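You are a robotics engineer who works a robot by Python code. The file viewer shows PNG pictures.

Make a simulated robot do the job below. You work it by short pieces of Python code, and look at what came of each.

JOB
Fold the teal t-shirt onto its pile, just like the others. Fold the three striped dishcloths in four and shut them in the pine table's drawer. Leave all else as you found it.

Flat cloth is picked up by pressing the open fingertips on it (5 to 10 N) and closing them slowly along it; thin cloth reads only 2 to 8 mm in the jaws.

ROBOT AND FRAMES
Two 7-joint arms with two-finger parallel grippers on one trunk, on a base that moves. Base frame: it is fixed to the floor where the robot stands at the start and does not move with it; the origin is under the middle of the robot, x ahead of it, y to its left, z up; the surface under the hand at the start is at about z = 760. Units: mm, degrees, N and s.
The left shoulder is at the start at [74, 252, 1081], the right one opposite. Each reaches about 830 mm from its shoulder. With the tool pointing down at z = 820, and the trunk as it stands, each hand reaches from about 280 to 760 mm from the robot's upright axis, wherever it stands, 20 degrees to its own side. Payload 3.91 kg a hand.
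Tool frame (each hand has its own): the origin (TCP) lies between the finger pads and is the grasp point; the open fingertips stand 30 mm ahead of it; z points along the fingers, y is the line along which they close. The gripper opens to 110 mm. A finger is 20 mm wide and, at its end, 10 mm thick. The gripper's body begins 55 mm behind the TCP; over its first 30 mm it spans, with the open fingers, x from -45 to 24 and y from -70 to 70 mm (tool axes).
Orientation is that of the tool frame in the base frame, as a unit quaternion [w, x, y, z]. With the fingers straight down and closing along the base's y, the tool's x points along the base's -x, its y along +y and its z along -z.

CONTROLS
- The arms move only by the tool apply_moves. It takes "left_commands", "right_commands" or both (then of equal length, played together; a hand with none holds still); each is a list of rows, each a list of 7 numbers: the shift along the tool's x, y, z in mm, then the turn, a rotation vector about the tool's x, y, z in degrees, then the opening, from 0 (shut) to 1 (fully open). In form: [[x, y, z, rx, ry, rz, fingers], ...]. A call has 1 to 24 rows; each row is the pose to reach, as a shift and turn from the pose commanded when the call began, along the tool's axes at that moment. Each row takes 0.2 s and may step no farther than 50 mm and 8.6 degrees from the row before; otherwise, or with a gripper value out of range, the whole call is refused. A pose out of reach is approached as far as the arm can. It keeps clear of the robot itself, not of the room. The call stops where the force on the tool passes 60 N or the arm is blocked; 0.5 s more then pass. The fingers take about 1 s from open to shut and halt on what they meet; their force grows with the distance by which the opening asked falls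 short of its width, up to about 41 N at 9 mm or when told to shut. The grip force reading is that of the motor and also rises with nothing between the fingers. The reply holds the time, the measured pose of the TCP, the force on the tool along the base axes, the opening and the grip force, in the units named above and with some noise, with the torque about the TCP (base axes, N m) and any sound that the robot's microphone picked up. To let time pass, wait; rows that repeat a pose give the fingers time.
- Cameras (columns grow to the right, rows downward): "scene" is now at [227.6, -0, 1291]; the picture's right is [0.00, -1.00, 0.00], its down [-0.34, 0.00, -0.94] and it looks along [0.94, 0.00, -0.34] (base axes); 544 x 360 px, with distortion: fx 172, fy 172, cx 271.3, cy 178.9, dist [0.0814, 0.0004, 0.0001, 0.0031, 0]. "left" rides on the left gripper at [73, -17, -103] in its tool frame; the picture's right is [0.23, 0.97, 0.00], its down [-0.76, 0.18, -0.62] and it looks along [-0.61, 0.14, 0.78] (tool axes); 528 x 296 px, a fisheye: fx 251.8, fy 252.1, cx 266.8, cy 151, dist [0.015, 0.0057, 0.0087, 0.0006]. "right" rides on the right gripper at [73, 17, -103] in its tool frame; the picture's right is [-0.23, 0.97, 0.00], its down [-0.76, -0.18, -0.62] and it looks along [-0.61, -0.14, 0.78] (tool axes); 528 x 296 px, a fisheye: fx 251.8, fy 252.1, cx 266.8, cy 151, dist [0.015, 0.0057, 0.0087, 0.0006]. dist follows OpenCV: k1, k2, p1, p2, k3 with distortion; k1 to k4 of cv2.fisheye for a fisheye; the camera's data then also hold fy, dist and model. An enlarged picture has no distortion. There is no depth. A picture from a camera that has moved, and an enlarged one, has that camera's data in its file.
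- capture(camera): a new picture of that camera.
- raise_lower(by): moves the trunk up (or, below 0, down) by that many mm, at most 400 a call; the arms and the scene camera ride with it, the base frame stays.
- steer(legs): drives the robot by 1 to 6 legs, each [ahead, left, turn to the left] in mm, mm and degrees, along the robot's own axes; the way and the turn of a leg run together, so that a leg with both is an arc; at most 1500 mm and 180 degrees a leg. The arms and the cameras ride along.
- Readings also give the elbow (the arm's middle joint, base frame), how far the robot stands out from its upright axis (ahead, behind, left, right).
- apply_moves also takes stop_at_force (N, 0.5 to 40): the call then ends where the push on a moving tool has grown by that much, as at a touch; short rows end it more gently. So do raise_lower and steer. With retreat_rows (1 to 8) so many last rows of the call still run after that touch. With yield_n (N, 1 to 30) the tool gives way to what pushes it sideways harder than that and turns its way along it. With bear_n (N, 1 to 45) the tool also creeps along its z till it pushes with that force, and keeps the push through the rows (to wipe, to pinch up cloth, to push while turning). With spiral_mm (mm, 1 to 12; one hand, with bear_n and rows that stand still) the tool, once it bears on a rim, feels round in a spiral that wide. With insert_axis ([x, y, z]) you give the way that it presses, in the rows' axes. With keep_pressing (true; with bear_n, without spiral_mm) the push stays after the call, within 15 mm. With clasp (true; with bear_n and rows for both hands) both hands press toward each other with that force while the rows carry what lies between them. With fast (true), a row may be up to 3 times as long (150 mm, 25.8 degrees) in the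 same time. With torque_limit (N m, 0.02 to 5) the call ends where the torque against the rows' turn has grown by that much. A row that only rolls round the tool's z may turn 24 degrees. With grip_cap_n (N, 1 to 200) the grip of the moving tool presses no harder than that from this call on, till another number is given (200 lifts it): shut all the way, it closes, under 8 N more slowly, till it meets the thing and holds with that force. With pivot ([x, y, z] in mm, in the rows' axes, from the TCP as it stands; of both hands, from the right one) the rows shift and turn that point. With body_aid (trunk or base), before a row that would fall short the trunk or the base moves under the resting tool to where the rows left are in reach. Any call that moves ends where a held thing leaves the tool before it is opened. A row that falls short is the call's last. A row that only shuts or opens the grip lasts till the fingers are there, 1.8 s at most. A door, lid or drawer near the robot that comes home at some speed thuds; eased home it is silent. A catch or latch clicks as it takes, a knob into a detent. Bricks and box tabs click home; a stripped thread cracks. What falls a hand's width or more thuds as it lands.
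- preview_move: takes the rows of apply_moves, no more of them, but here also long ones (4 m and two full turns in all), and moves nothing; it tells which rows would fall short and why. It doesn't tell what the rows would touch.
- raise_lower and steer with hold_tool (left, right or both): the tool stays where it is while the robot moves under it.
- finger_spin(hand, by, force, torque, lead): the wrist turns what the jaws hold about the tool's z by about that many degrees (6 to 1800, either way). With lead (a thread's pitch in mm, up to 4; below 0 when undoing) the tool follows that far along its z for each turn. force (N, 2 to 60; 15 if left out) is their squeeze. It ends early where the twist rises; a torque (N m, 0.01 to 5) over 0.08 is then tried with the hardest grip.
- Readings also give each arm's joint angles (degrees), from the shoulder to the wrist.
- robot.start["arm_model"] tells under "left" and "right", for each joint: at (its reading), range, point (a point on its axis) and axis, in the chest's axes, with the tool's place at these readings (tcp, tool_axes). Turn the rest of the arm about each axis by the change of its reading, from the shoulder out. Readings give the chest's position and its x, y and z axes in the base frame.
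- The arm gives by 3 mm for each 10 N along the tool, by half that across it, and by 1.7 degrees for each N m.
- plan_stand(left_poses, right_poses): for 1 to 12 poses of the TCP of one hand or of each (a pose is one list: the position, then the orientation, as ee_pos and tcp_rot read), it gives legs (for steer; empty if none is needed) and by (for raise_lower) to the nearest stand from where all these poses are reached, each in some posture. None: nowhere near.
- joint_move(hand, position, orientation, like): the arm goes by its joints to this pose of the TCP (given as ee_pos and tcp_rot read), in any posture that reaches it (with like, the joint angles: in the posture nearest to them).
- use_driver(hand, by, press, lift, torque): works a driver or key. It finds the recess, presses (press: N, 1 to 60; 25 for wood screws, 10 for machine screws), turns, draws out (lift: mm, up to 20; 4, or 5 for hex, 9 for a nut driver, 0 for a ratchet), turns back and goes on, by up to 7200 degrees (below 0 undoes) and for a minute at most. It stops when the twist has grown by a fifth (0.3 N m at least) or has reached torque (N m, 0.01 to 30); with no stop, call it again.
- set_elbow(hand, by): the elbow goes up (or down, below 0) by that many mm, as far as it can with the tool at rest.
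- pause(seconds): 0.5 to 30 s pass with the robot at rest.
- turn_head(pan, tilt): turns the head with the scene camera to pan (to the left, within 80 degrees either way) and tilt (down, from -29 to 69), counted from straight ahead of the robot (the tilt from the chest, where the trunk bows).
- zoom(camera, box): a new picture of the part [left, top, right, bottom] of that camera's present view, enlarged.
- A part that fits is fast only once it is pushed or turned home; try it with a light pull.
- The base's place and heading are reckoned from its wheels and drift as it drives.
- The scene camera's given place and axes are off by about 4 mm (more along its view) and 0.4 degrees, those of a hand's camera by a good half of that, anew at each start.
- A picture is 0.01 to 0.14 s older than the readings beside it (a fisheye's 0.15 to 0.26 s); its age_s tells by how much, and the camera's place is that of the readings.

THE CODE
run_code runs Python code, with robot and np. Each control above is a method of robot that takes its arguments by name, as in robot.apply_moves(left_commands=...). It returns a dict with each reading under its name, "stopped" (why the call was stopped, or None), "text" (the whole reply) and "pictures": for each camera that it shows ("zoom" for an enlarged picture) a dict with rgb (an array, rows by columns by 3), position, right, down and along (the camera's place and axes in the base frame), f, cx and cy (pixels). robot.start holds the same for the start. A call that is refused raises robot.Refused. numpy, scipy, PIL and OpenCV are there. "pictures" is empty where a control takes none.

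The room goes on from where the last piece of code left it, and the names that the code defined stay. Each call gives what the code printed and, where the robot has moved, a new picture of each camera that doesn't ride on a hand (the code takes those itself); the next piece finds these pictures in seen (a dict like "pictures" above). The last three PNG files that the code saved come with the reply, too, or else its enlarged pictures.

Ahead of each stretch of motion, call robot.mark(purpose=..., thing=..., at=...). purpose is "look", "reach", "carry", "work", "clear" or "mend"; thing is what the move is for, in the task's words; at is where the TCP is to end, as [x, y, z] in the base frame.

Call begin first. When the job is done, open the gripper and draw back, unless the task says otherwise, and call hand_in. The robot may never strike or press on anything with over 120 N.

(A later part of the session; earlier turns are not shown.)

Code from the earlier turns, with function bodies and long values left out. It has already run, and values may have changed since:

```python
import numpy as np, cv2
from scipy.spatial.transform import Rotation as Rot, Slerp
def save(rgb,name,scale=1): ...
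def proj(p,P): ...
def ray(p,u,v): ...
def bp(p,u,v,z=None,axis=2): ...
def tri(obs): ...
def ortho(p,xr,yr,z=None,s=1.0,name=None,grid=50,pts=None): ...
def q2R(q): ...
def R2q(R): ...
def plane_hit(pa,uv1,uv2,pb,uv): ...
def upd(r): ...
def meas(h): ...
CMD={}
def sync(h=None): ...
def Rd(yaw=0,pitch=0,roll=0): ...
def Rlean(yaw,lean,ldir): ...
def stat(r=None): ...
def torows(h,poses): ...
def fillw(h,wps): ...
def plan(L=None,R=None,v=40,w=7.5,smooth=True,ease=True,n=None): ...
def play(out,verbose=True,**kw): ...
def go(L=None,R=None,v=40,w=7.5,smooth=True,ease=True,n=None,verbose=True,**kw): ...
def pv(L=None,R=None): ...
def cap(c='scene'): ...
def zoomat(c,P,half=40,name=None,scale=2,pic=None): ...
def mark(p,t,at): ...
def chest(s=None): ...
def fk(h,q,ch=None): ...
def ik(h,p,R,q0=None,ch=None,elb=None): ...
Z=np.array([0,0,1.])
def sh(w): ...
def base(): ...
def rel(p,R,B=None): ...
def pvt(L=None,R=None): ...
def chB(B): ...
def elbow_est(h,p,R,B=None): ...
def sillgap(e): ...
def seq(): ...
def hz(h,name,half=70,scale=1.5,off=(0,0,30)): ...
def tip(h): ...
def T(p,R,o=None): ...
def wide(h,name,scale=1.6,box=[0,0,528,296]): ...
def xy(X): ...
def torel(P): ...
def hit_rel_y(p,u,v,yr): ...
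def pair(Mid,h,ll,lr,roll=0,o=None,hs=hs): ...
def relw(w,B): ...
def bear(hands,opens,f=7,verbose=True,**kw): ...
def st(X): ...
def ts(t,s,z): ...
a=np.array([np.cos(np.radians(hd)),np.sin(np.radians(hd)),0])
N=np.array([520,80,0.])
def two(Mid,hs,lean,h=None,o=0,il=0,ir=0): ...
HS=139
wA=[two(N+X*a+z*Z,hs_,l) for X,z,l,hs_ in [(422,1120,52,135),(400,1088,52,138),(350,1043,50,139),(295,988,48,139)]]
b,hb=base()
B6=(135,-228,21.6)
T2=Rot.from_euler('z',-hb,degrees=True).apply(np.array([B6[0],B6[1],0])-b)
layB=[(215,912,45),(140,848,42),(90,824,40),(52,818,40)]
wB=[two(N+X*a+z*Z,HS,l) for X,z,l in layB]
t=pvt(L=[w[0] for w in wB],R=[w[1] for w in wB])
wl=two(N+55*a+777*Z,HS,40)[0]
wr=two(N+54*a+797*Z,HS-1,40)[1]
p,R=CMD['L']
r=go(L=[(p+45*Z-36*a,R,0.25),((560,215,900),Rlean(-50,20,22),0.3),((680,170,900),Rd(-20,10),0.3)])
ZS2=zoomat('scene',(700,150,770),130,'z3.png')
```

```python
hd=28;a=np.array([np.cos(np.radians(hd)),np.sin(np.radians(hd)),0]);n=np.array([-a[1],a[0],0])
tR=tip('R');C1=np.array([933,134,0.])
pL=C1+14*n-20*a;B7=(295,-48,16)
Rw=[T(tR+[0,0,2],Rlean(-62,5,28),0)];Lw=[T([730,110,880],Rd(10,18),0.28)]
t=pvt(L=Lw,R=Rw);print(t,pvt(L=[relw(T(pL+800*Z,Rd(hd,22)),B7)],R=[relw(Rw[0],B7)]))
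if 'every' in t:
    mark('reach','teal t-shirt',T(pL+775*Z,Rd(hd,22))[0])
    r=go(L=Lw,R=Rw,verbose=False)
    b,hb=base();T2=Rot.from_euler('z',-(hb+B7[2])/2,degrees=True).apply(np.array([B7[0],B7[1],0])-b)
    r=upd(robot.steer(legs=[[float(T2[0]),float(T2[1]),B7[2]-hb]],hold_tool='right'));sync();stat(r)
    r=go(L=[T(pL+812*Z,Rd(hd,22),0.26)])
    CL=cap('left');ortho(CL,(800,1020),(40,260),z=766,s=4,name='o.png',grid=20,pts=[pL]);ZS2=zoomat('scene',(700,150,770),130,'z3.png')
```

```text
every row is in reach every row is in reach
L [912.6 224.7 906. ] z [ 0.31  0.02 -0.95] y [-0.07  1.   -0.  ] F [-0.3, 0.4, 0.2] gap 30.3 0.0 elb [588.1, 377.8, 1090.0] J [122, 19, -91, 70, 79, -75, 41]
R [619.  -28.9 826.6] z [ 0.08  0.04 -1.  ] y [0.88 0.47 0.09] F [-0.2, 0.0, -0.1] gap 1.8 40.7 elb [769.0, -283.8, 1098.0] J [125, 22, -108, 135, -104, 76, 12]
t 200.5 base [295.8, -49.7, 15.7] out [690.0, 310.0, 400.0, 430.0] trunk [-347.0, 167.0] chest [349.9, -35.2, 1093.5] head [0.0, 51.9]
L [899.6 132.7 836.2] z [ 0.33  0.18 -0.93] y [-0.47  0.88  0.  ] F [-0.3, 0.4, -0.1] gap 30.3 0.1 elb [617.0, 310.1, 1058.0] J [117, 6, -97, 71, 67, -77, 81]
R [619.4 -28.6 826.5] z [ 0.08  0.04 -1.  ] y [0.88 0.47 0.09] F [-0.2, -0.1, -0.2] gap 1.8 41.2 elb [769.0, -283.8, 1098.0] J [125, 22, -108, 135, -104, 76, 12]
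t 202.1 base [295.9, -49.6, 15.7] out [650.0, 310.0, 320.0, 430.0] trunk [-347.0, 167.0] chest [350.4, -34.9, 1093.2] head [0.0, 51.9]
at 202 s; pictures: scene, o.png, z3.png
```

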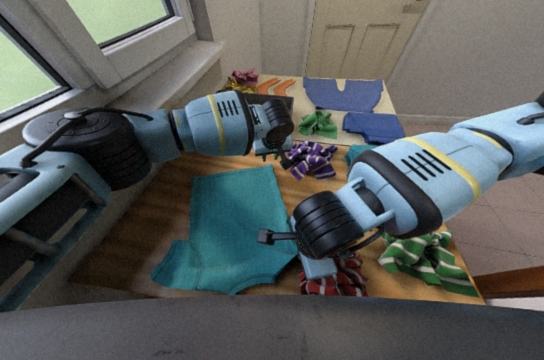

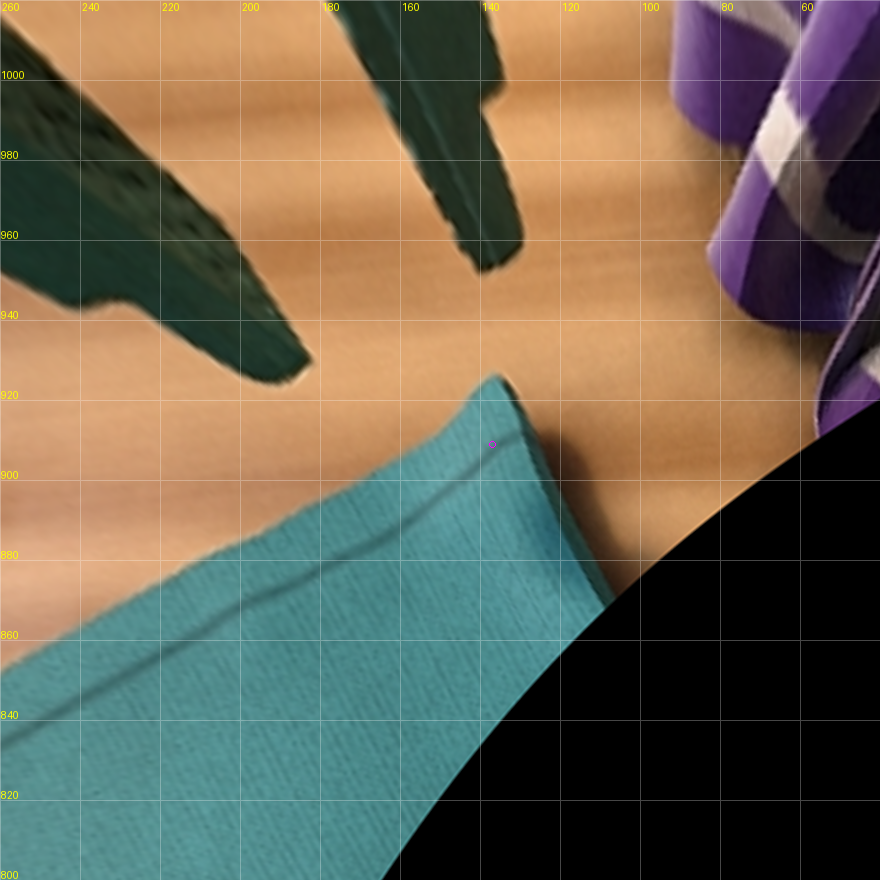

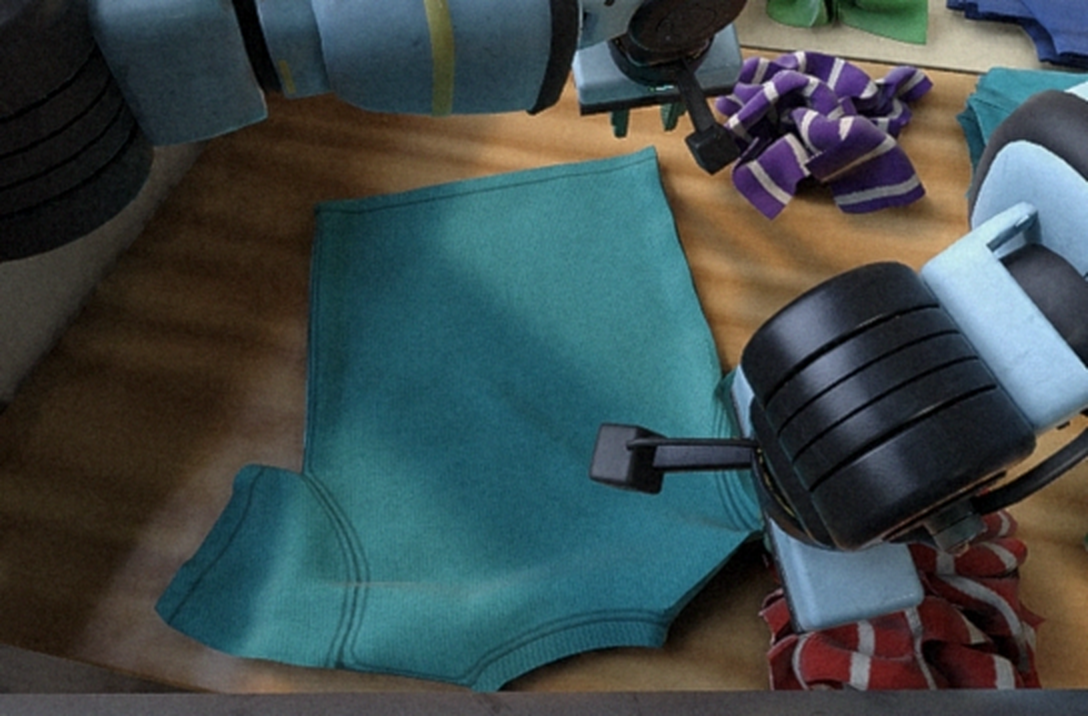

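```python
w=T([893,135,777],Rd(hd,20),0.28)
r=go(L=[w],v=25,verbose=False)
mark('work','teal t-shirt',w[0]-4*Z)
r=bear('L',[0.28]*3+[0.22,0.16,0.1,0.04,0,0],6)
hz('L','z1.png');print(tip('L'),tip('R'))
```

```text
L [887.3 131.9 797.2] z [ 0.3   0.16 -0.94] y [-0.47  0.88  0.  ] F [-1.0, 1.4, 6.3] gap 5.1 5.9 elb [612.9, 313.0, 1034.0] J [113, 6, -97, 71, 65, -75, 82]
R [619.1 -28.8 826.6] z [ 0.08  0.04 -1.  ] y [0.88 0.47 0.09] F [0.0, 0.1, -0.2] gap 1.8 40.6 elb [769.0, -283.8, 1098.0] J [125, 22, -108, 135, -104, 76, 12]
t 210.9 base [295.9, -49.6, 15.7] out [640.0, 310.0, 330.0, 430.0] trunk [-347.0, 167.0] chest [349.9, -35.0, 1093.2] head [0.0, 51.9]
[895.51904749 136.30491366 771.86141294] [621.11088852 -27.90320954 799.70110488]
at 211 s; pictures: scene, z1.png
```

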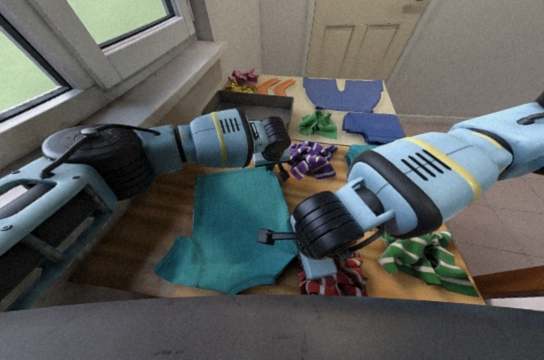

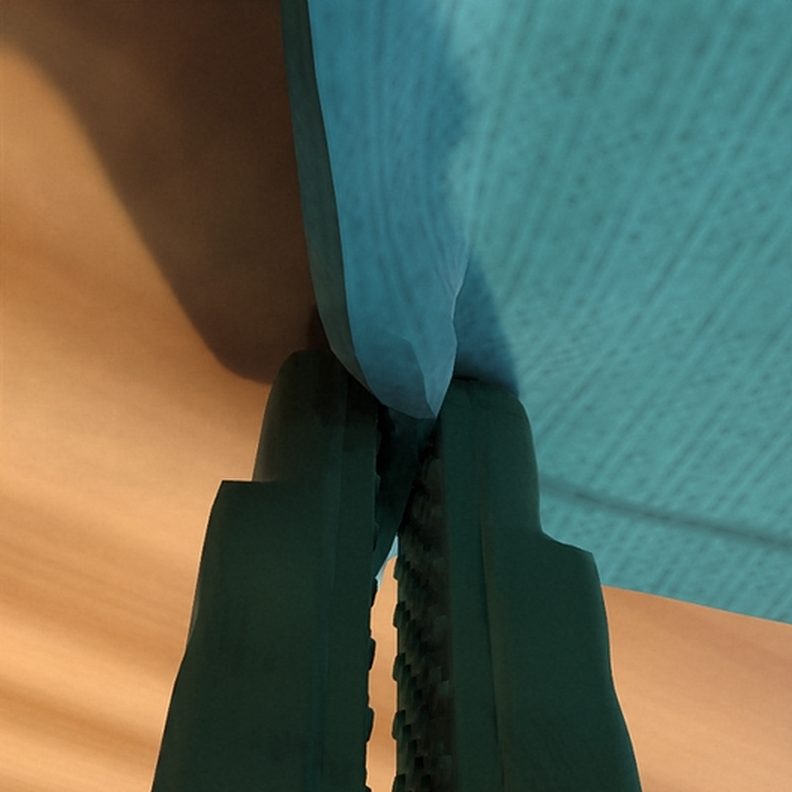

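```python
tL,tR=tip('L'),tip('R');tR0=np.array([tR[0],tR[1],768.])
Lw=[T(tL+X*n+h*Z,Rd(hd,20,q),0) for X,h,q in ((6,22,2),(24,40,-4),(48,42,-14),(66,28,-22),(74,13,-26))]
Rw=[T(tR0+X*n+h*Z,Rlean(y,l,d),0) for X,h,y,l,d in ((8,52,-45,4,28),(28,68,-5,2,28),(58,70,45,2,118),(86,52,82,5,118),(100,26,95,8,118))]
t=pvt(L=Lw,R=Rw);print(t,[round(sillgap(elbow_est('L',*w_[:2])[0])) for w_ in Lw])
```

```text
every row is in reach [151, 122, 89, 70, 59]
at 211 s; pictures: scene
```

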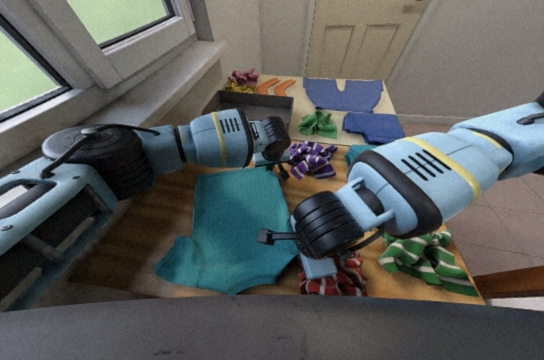

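```python
Lw=[T(tL+X*n+h*Z,Rd(hd,p_,q),0) for X,h,p_,q in ((6,22,17,2),(24,40,12,-2),(48,42,7,-8),(66,28,3,-14),(74,13,0,-17))]
t=pvt(L=Lw,R=Rw);g=[round(sillgap(elbow_est('L',*w_[:2])[0])) for w_ in Lw];print(t,g)
if 'every' in t and min(g)>85:
    mark('work','teal t-shirt',Rw[-1][0])
    r=go(L=Lw,R=Rw,v=15,w=8)
    ZS2=zoomat('scene',(700,150,770),130,'z3.png');W2=wide('R','z2.png');W1=wide('L','z1.png')
```

```text
every row is in reach [155, 138, 114, 92, 80]
at 211 s; pictures: scene
```

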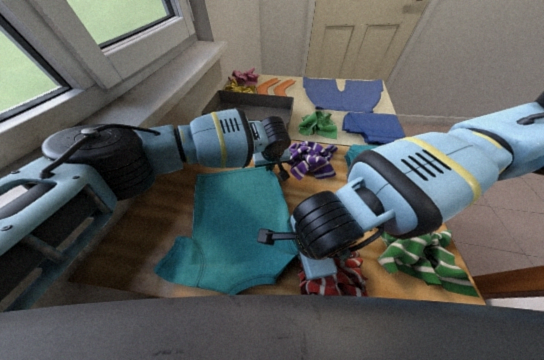

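```python
Lw=[T(tL+X*n+h*Z,Rd(hd,p_,q),0) for X,h,p_,q in ((6,22,17,2),(24,40,12,-1),(48,42,6,-5),(66,28,1,-9),(74,13,-3,-12))]
t=pvt(L=Lw,R=Rw);g=[round(sillgap(elbow_est('L',*w_[:2])[0])) for w_ in Lw];print(t,g)
if 'every' in t and min(g)>85:
    mark('work','teal t-shirt',Rw[-1][0])
    r=go(L=Lw,R=Rw,v=15,w=8)
    ZS2=zoomat('scene',(700,150,770),130,'z3.png');W2=wide('R','z2.png');W1=wide('L','z1.png')
```

```text
every row is in reach [155, 141, 122, 104, 93]
L [859.9 208.  807.9] z [ 0.05 -0.21 -0.98] y [-0.47  0.86 -0.21] F [-0.9, -0.3, 0.2] gap 3.0 40.9 elb [575.0, 385.1, 1016.9] J [107, 20, -84, 69, 87, -77, 59]
R [576.4  57.2 820.5] z [-0.06  0.12 -0.99] y [-0.99 -0.09  0.05] F [0.6, 0.0, -0.1] gap 1.8 41.0 elb [762.0, -206.2, 1094.1] J [123, 9, -107, 124, -99, 67, -142]
t 215.7 base [295.9, -49.6, 15.7] out [660.0, 310.0, 410.0, 350.0] trunk [-347.0, 167.0] chest [349.9, -35.0, 1096.4] head [0.0, 51.9]
at 216 s; pictures: scene, z3.png, z2.png, z1.png
```

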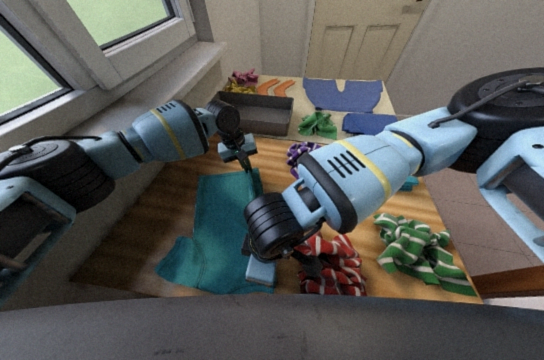

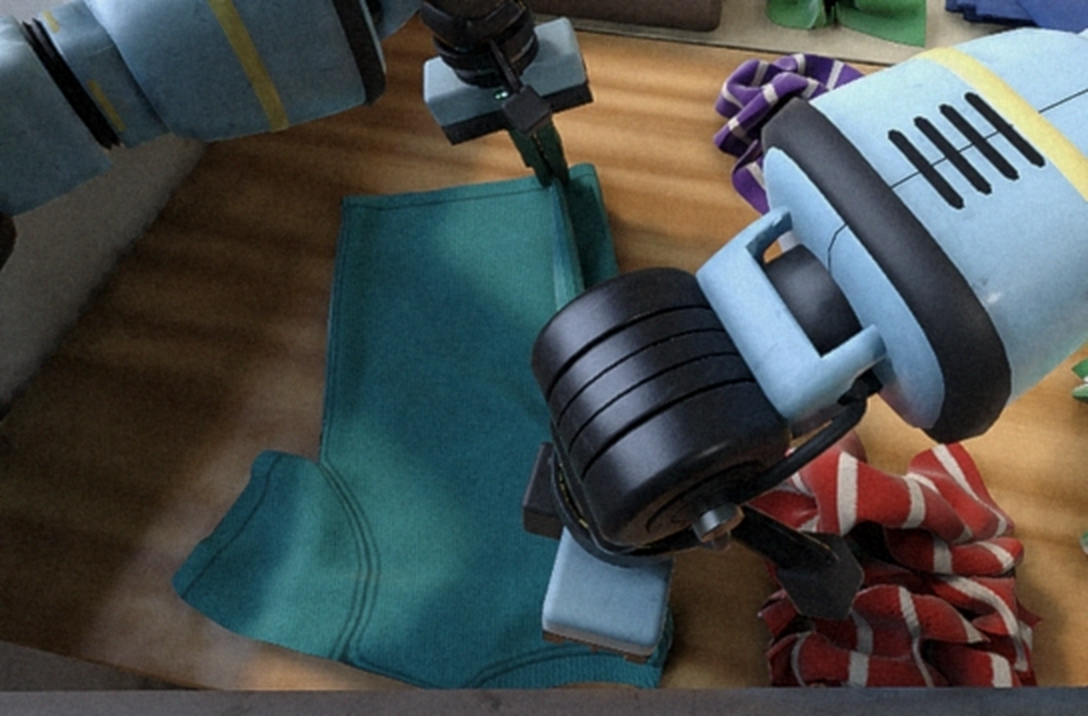

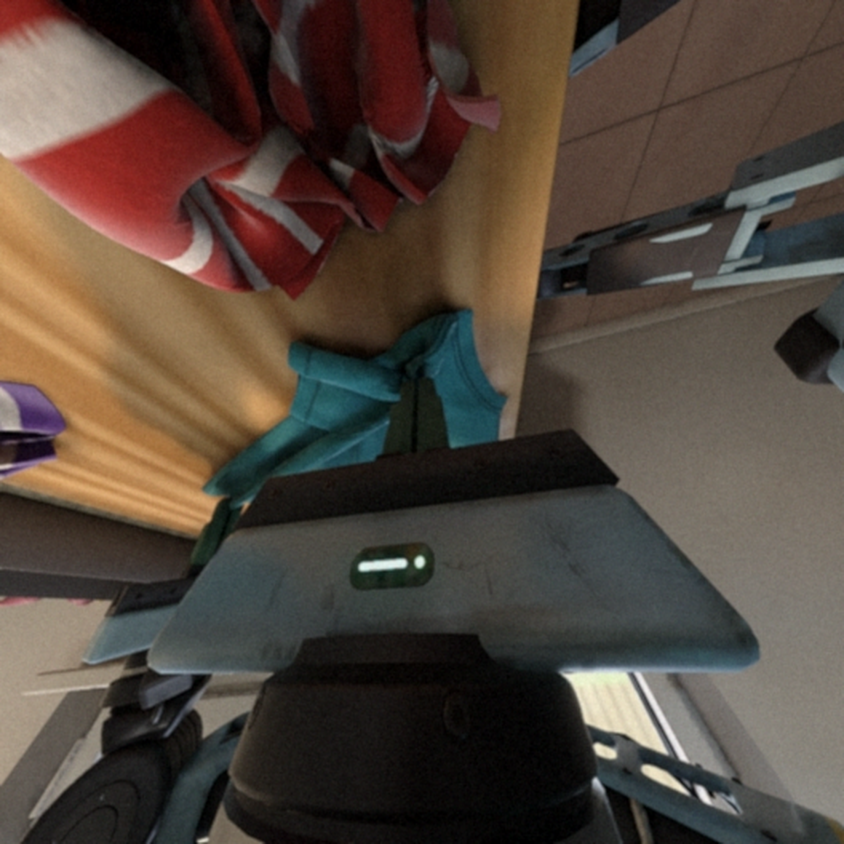

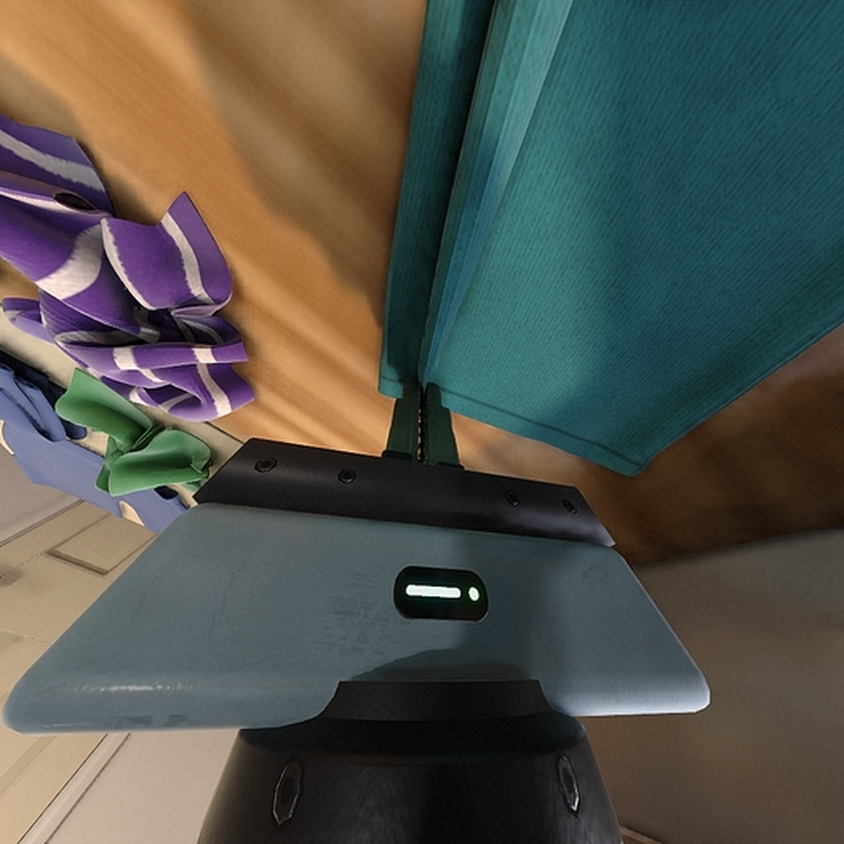

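```python
p,R=CMD['R']
mark('clear','teal t-shirt',p+60*Z)
r=play({'R':[(p-4*Z,R,0.1),(p-2*Z,R,0.22),(p+5*Z,R,0.25)]},verbose=False)
mark('reach','teal t-shirt',[690,-40,900])
r=go(R=[(p+50*Z,R,0.25),((670,-60,900),Rd(35,5,10),0.28)])
ZS2=zoomat('scene',(700,130,770),110,'z3.png');ortho(ZS2,(480,960),(-80,400),z=768,s=2,name='o.png',grid=20);W2=wide('R','z2.png',box=[150,0,528,296])
```

```text
L [859.8 207.9 807.8] z [ 0.05 -0.21 -0.98] y [-0.47  0.86 -0.21] F [0.3, 0.1, 0.5] gap 3.0 41.0 elb [575.2, 385.9, 1018.9] J [108, 20, -84, 69, 87, -77, 59]
R [670.  -60.3 899.7] z [-0.03  0.19 -0.98] y [-0.58  0.8   0.18] F [-0.4, -0.3, -0.1] gap 30.6 0.0 elb [743.0, -395.2, 1130.8] J [131, 42, -101, 135, -89, 70, -106]
t 219.7 base [295.9, -49.6, 15.7] out [660.0, 310.0, 410.0, 520.0] trunk [-347.0, 167.0] chest [349.8, -35.1, 1096.5] head [0.0, 51.9]
at 220 s; pictures: scene, z3.png, o.png, z2.png
```

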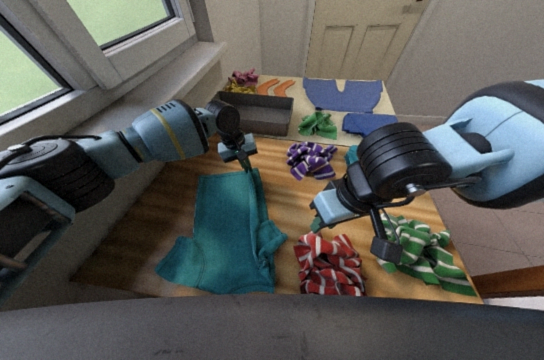

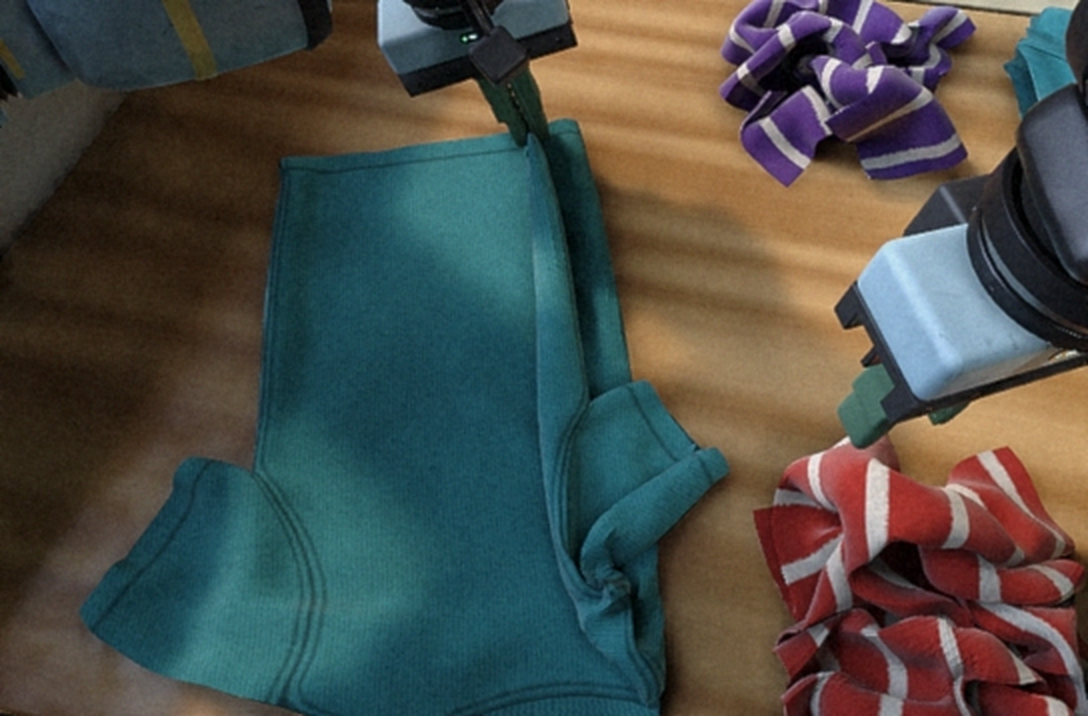

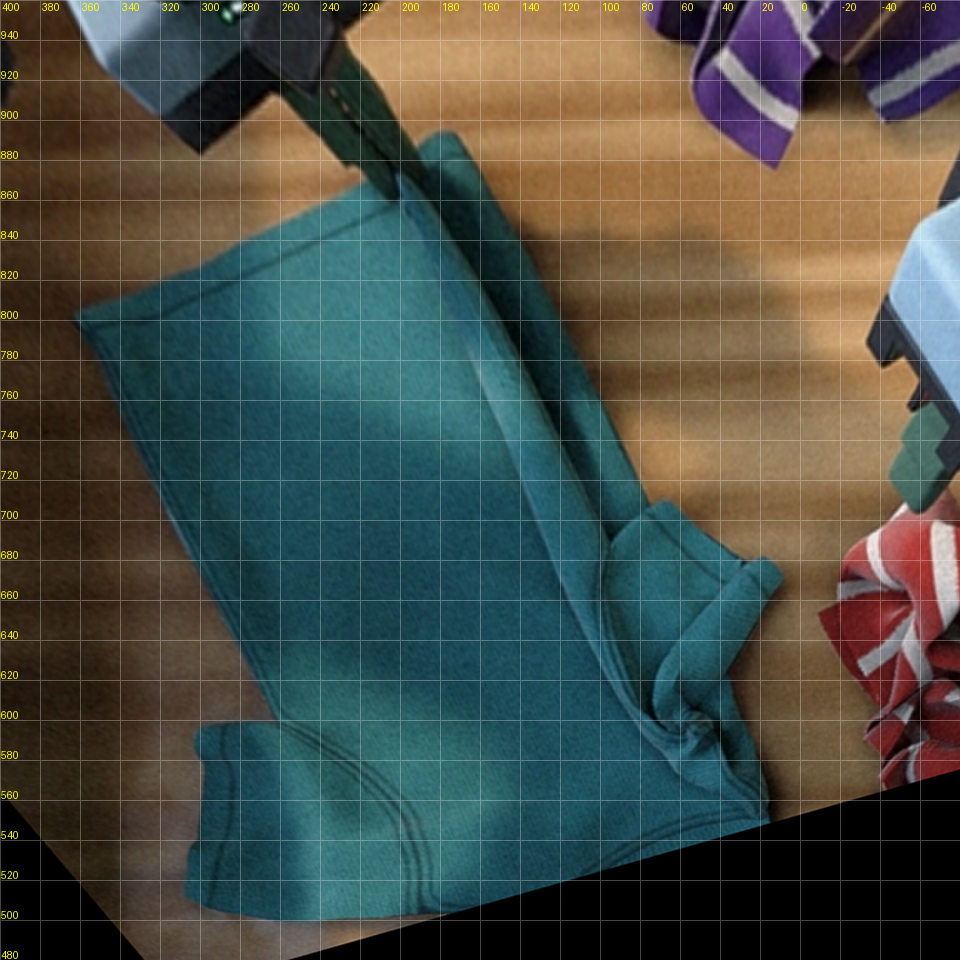

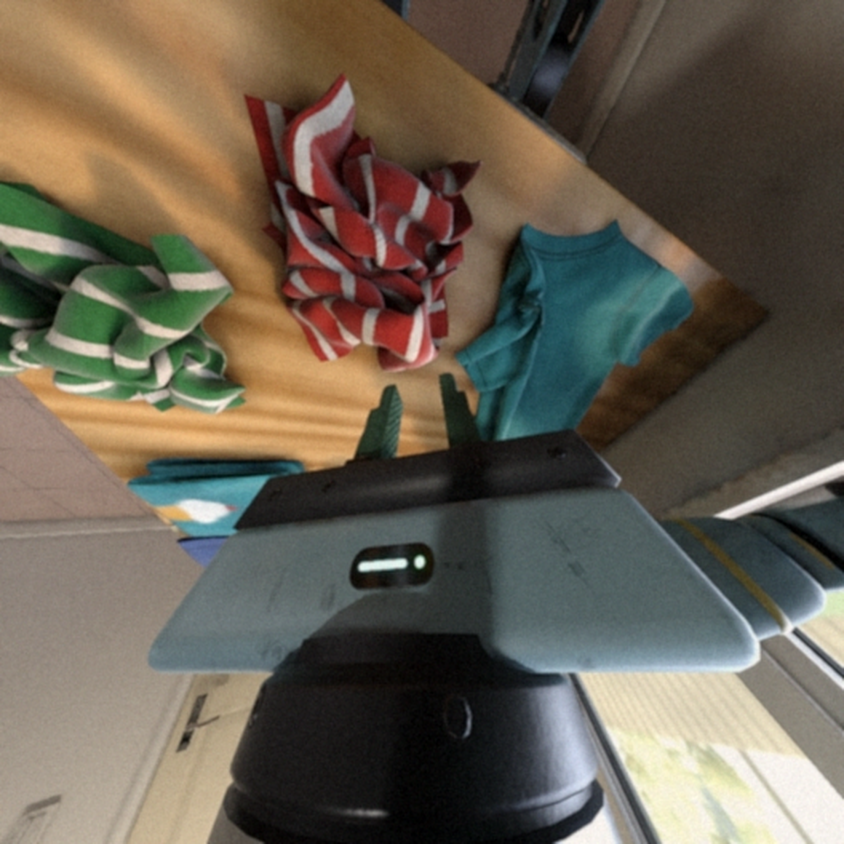

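```python
import inspect
p=cap('scene'); save(p['rgb'],'s.png',2)
zz=zoomat('scene',[700,170,765],95)
ortho(zz,(450,950),(-100,420),765,2,'o.png')
wide('R','r.png')
stat()
```

```text
L [859.8 207.9 807.8] z [ 0.05 -0.21 -0.98] y [-0.47  0.86 -0.21] F [0.3, 0.1, 0.5] gap 3.0 41.0 elb [575.2, 385.9, 1018.9] J [108, 20, -84, 69, 87, -77, 59]
R [670.  -60.3 899.7] z [-0.03  0.19 -0.98] y [-0.58  0.8   0.18] F [-0.4, -0.3, -0.1] gap 30.6 0.0 elb [743.0, -395.2, 1130.8] J [131, 42, -101, 135, -89, 70, -106]
t 219.7 base [295.9, -49.6, 15.7] out [660.0, 310.0, 410.0, 520.0] trunk [-347.0, 167.0] chest [349.8, -35.1, 1096.5] head [0.0, 51.9]
at 220 s; pictures: s.png, o.png, r.png
```

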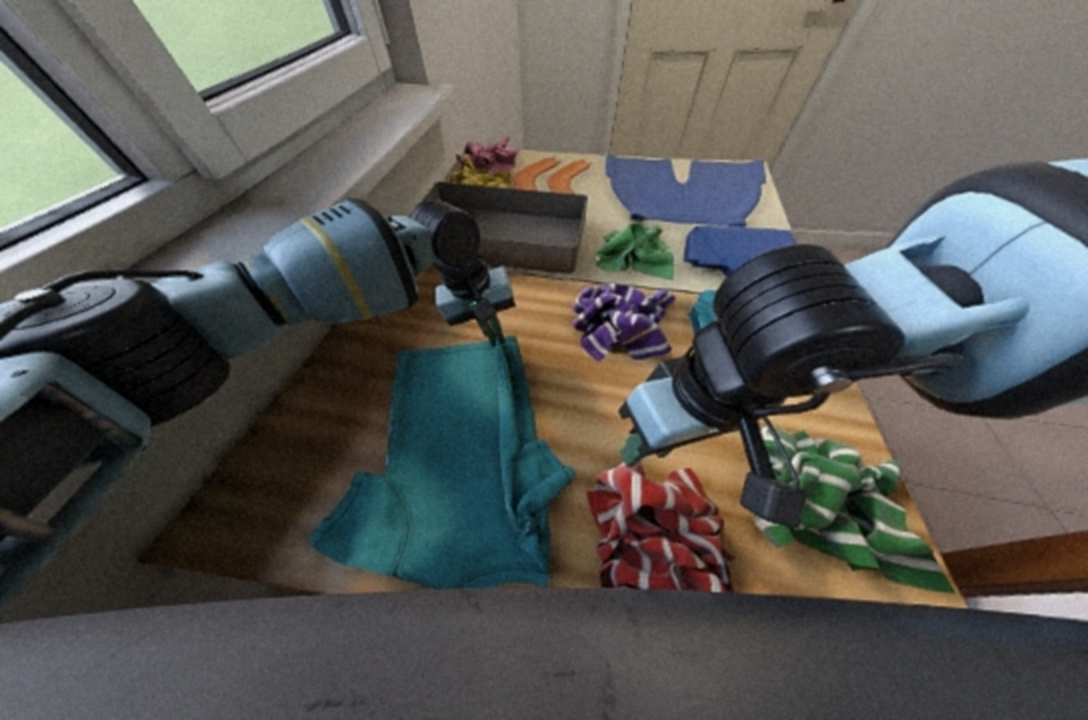

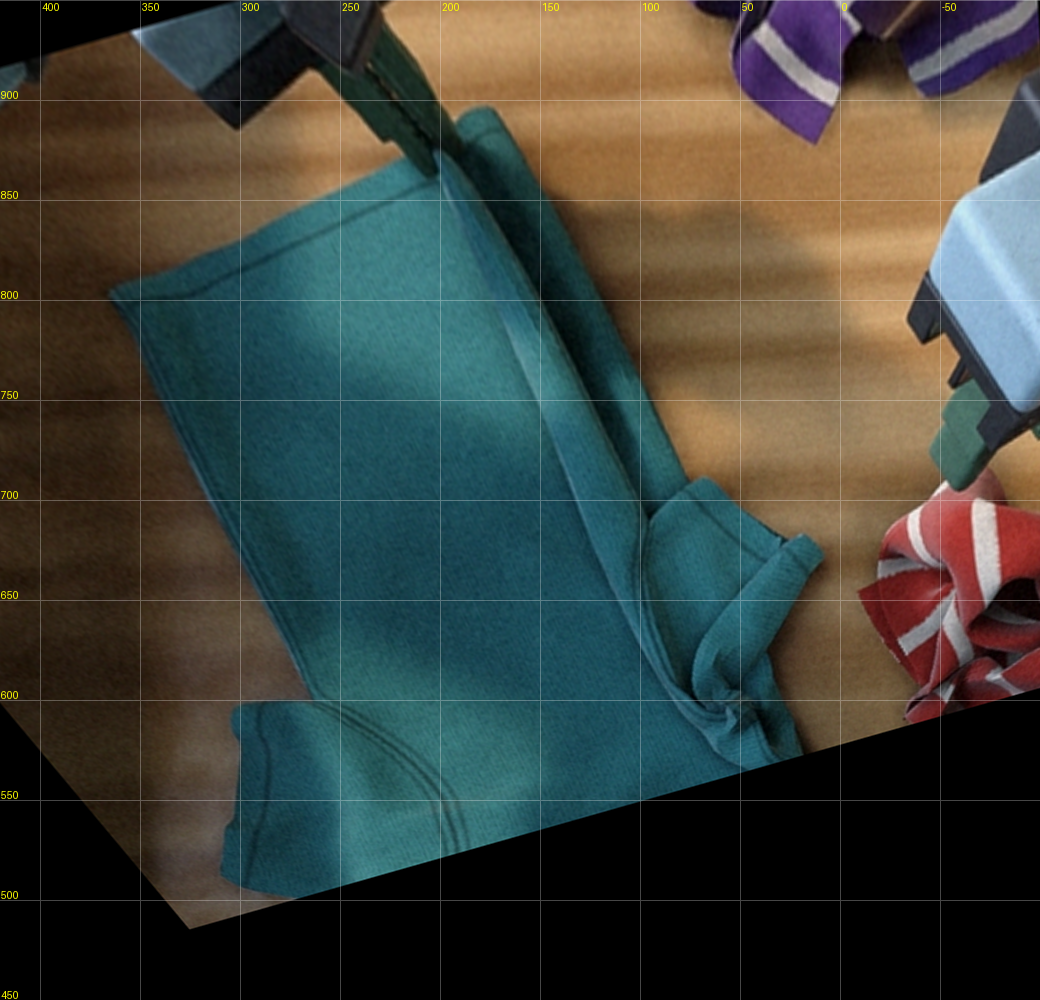

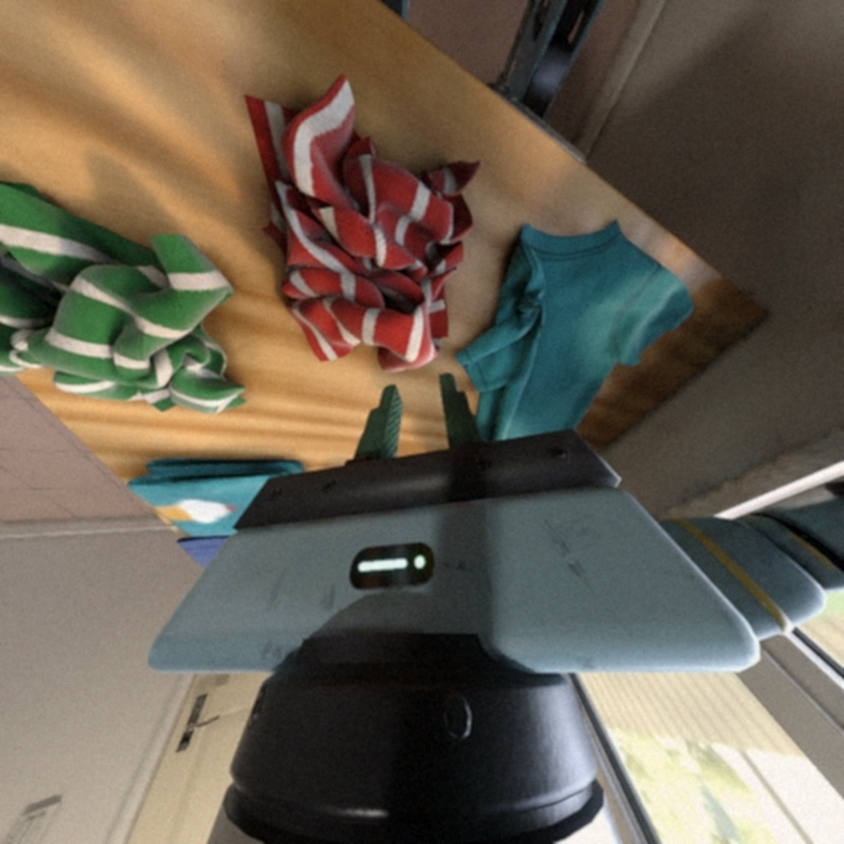

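```python
zs=zoomat('scene',[650,55,770],36,'a.png',2)
zr=zoomat('right',[650,55,770],42,'b.png',1.8)
zl=wide('L','c.png')
print(zs['rgb'].shape,zr['rgb'].shape)
```

```text
(358, 544, 3) (528, 528, 3)
at 220 s; pictures: a.png, b.png, c.png
```

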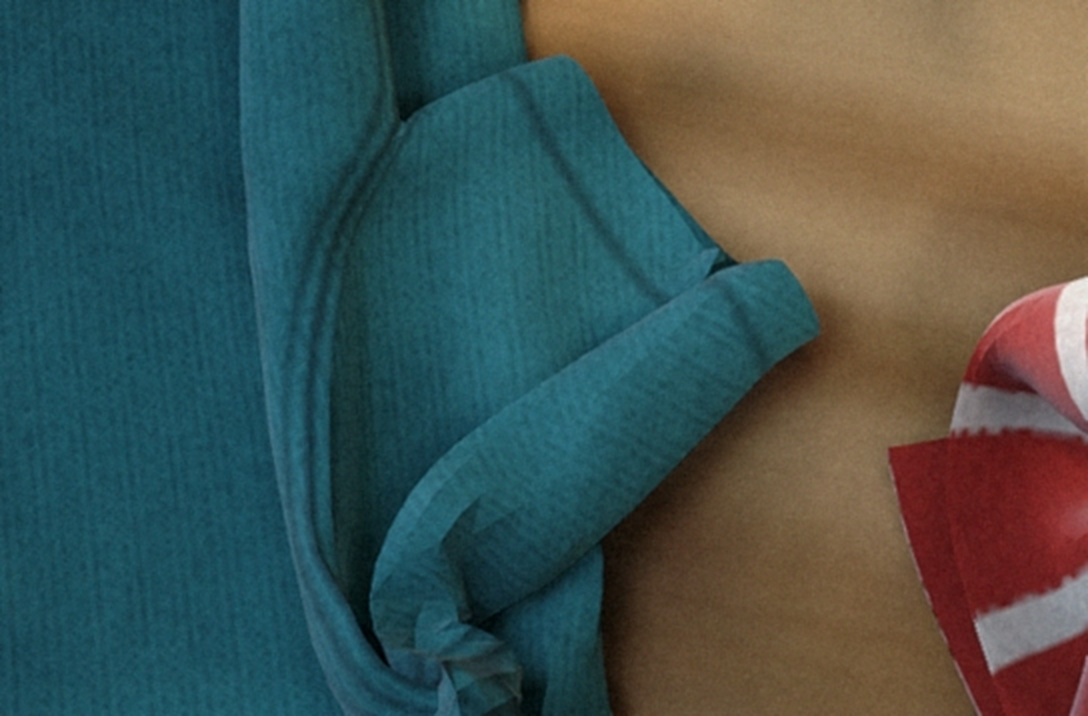

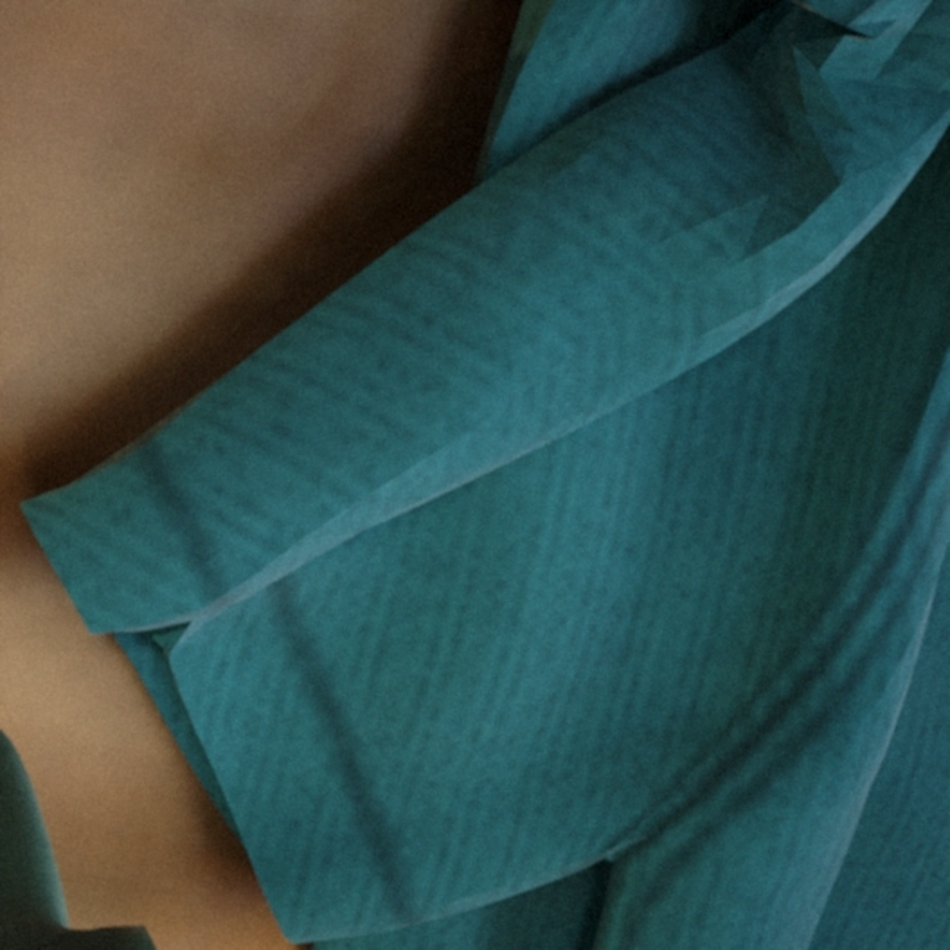

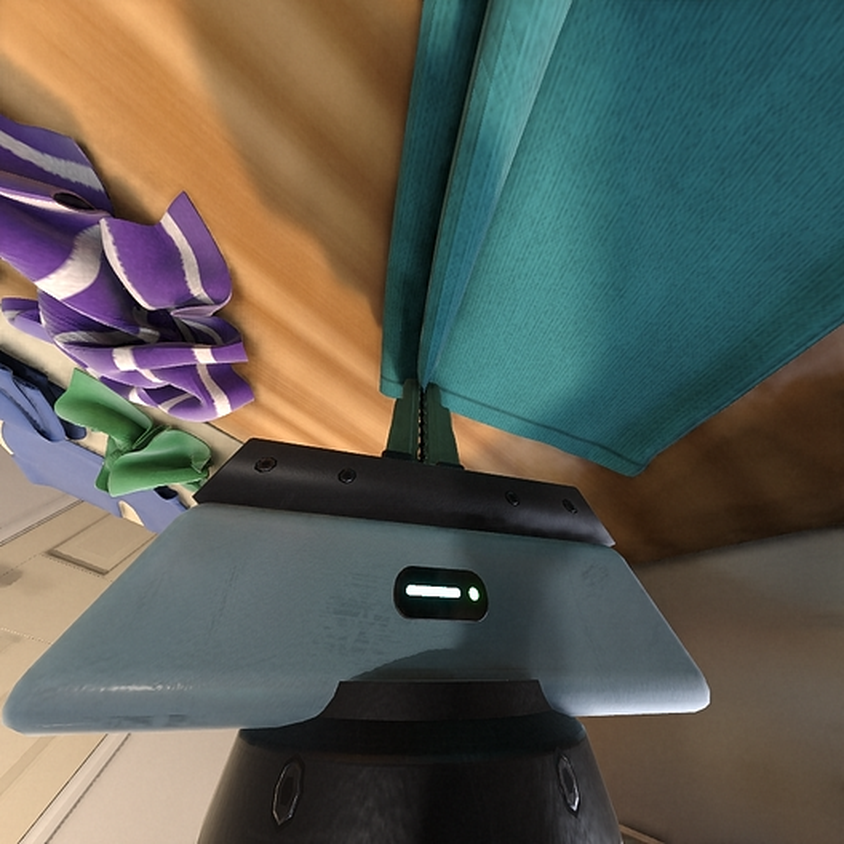

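```python
for nm,u1,u2 in [('cuff low',(568,57),(290,940)),('cuff pleat',(712,250),(170,650)),('strip outer',(820,330),(20,502)),('strip inner',(782,262),(92,632)),('armpit',(402,122),(607,860))]:
    X,e=tri([(zs,u1[0]/2,u1[1]/2),(zr,u2[0]/1.8,u2[1]/1.8)]);print(nm,X.round(1),e)
zr2=zoomat('right',[600,120,765],100)
ortho(zr2,(440,800),(-60,380),765,2.2,'o.png')
zs2=zoomat('scene',[590,130,765],85)
ortho(zs2,(440,800),(-60,380),765,2.2,'o2.png')
```

```text
cuff low [701.7  65.  778.9] [3.1, 3.1]
cuff pleat [672.6  29.1 779.4] [2.8, 2.8]
strip outer [664.7   6.7 775.3] [3.2, 3.2]
strip inner [671.8  16.1 784.8] [2.8, 2.8]
armpit [676.2  89.4 790. ] [3.0, 3.0]
at 220 s; pictures: o.png, o2.png
```

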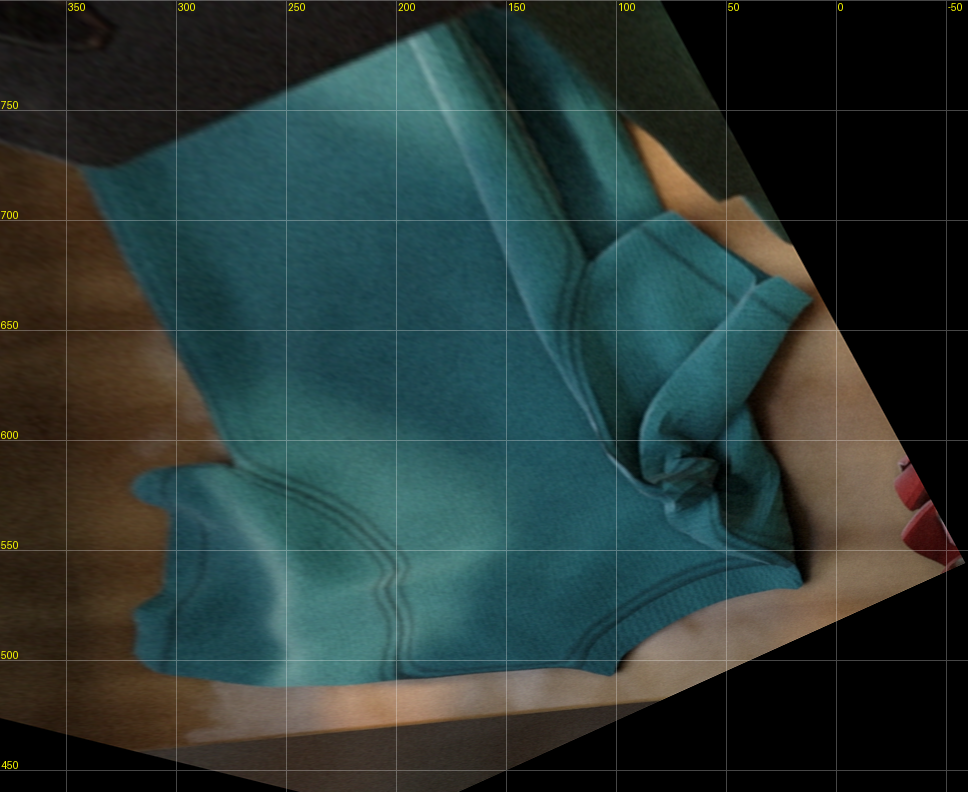

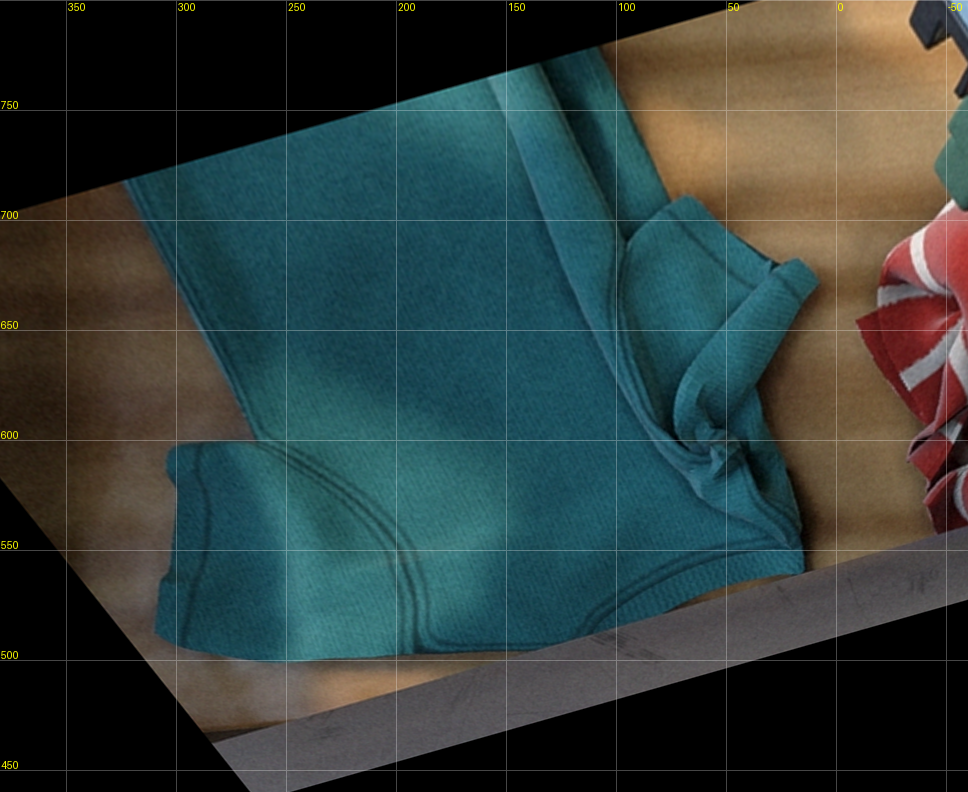

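```python
zs3=zoomat('scene',[592,50,775],24,'a.png',2)
zr3=zoomat('right',[585,50,775],28,'b.png',1.8)
zl3=zoomat('left',[620,60,775],36,'c.png',1.8)
```

```text
Traceback (most recent call last):
  File "code85", line 3, in <module>
    zl3=zoomat('left',[620,60,775],36,'c.png',1.8)
Refused: -9964 is not a number from 0 to 528
at 220 s; pictures: a.png, b.png
```

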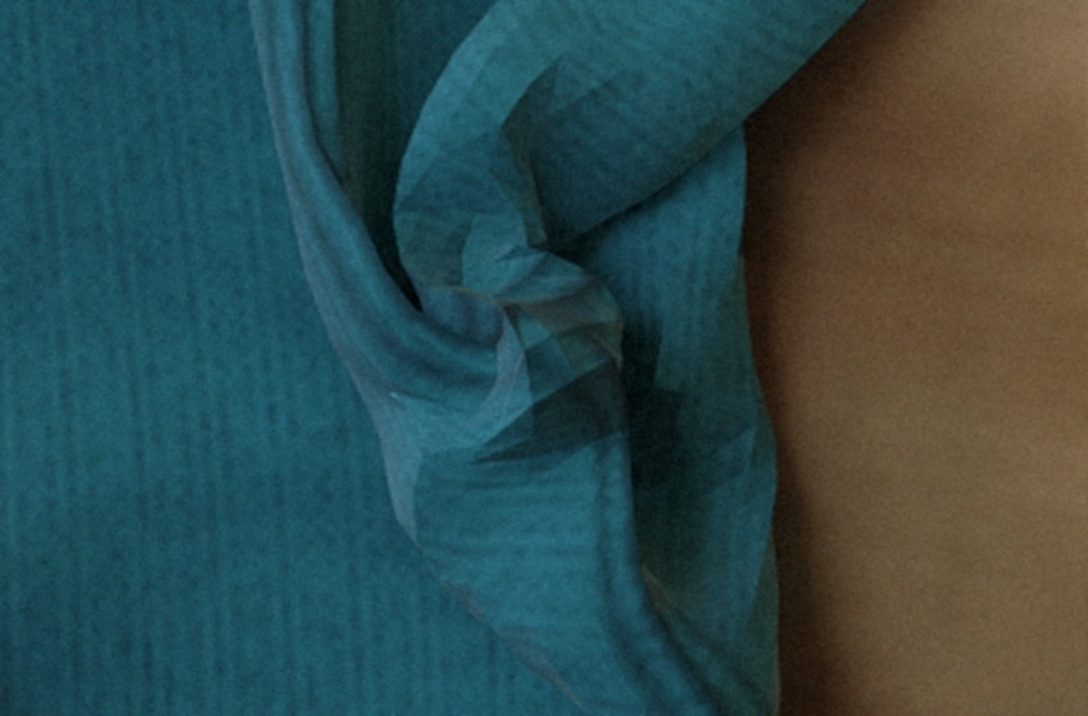

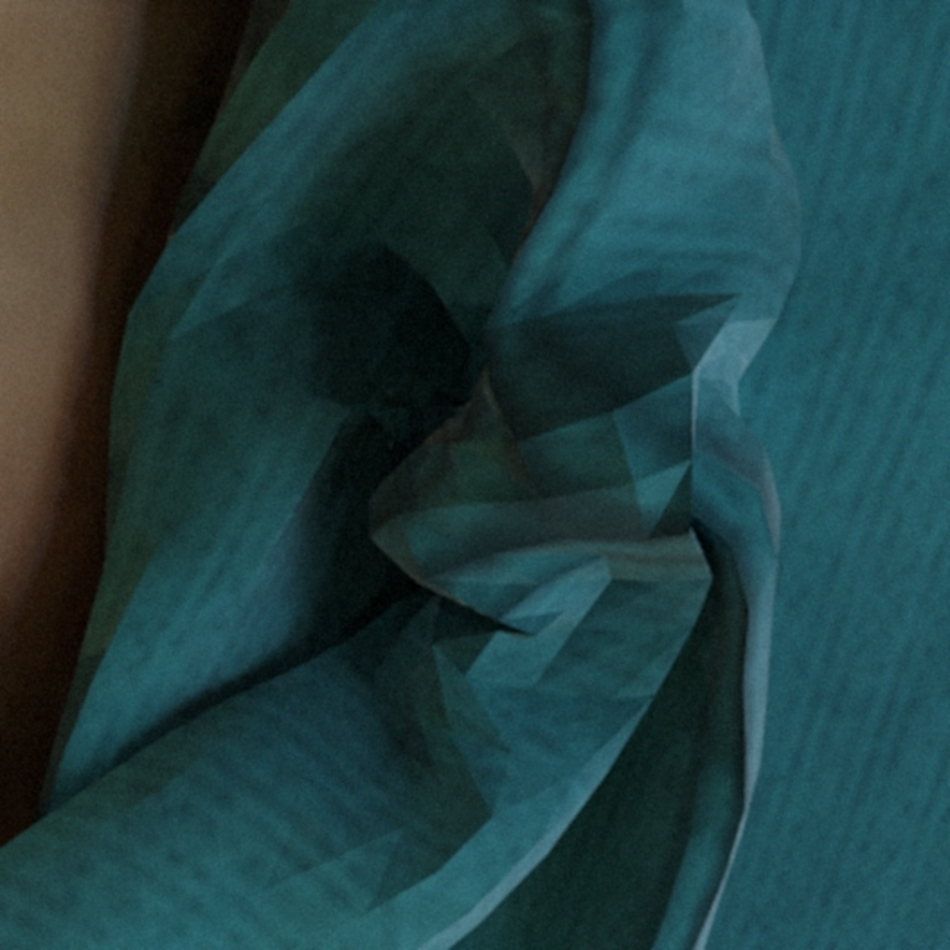

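```python
zl3=hz('L','a.png',50,1.8)
zs3=zoomat('scene',[860,195,775],22,'b.png',2)
zr3=zoomat('right',[790,150,775],30,'c.png',1.6)
```

```text
at 220 s; pictures: a.png, b.png, c.png
```

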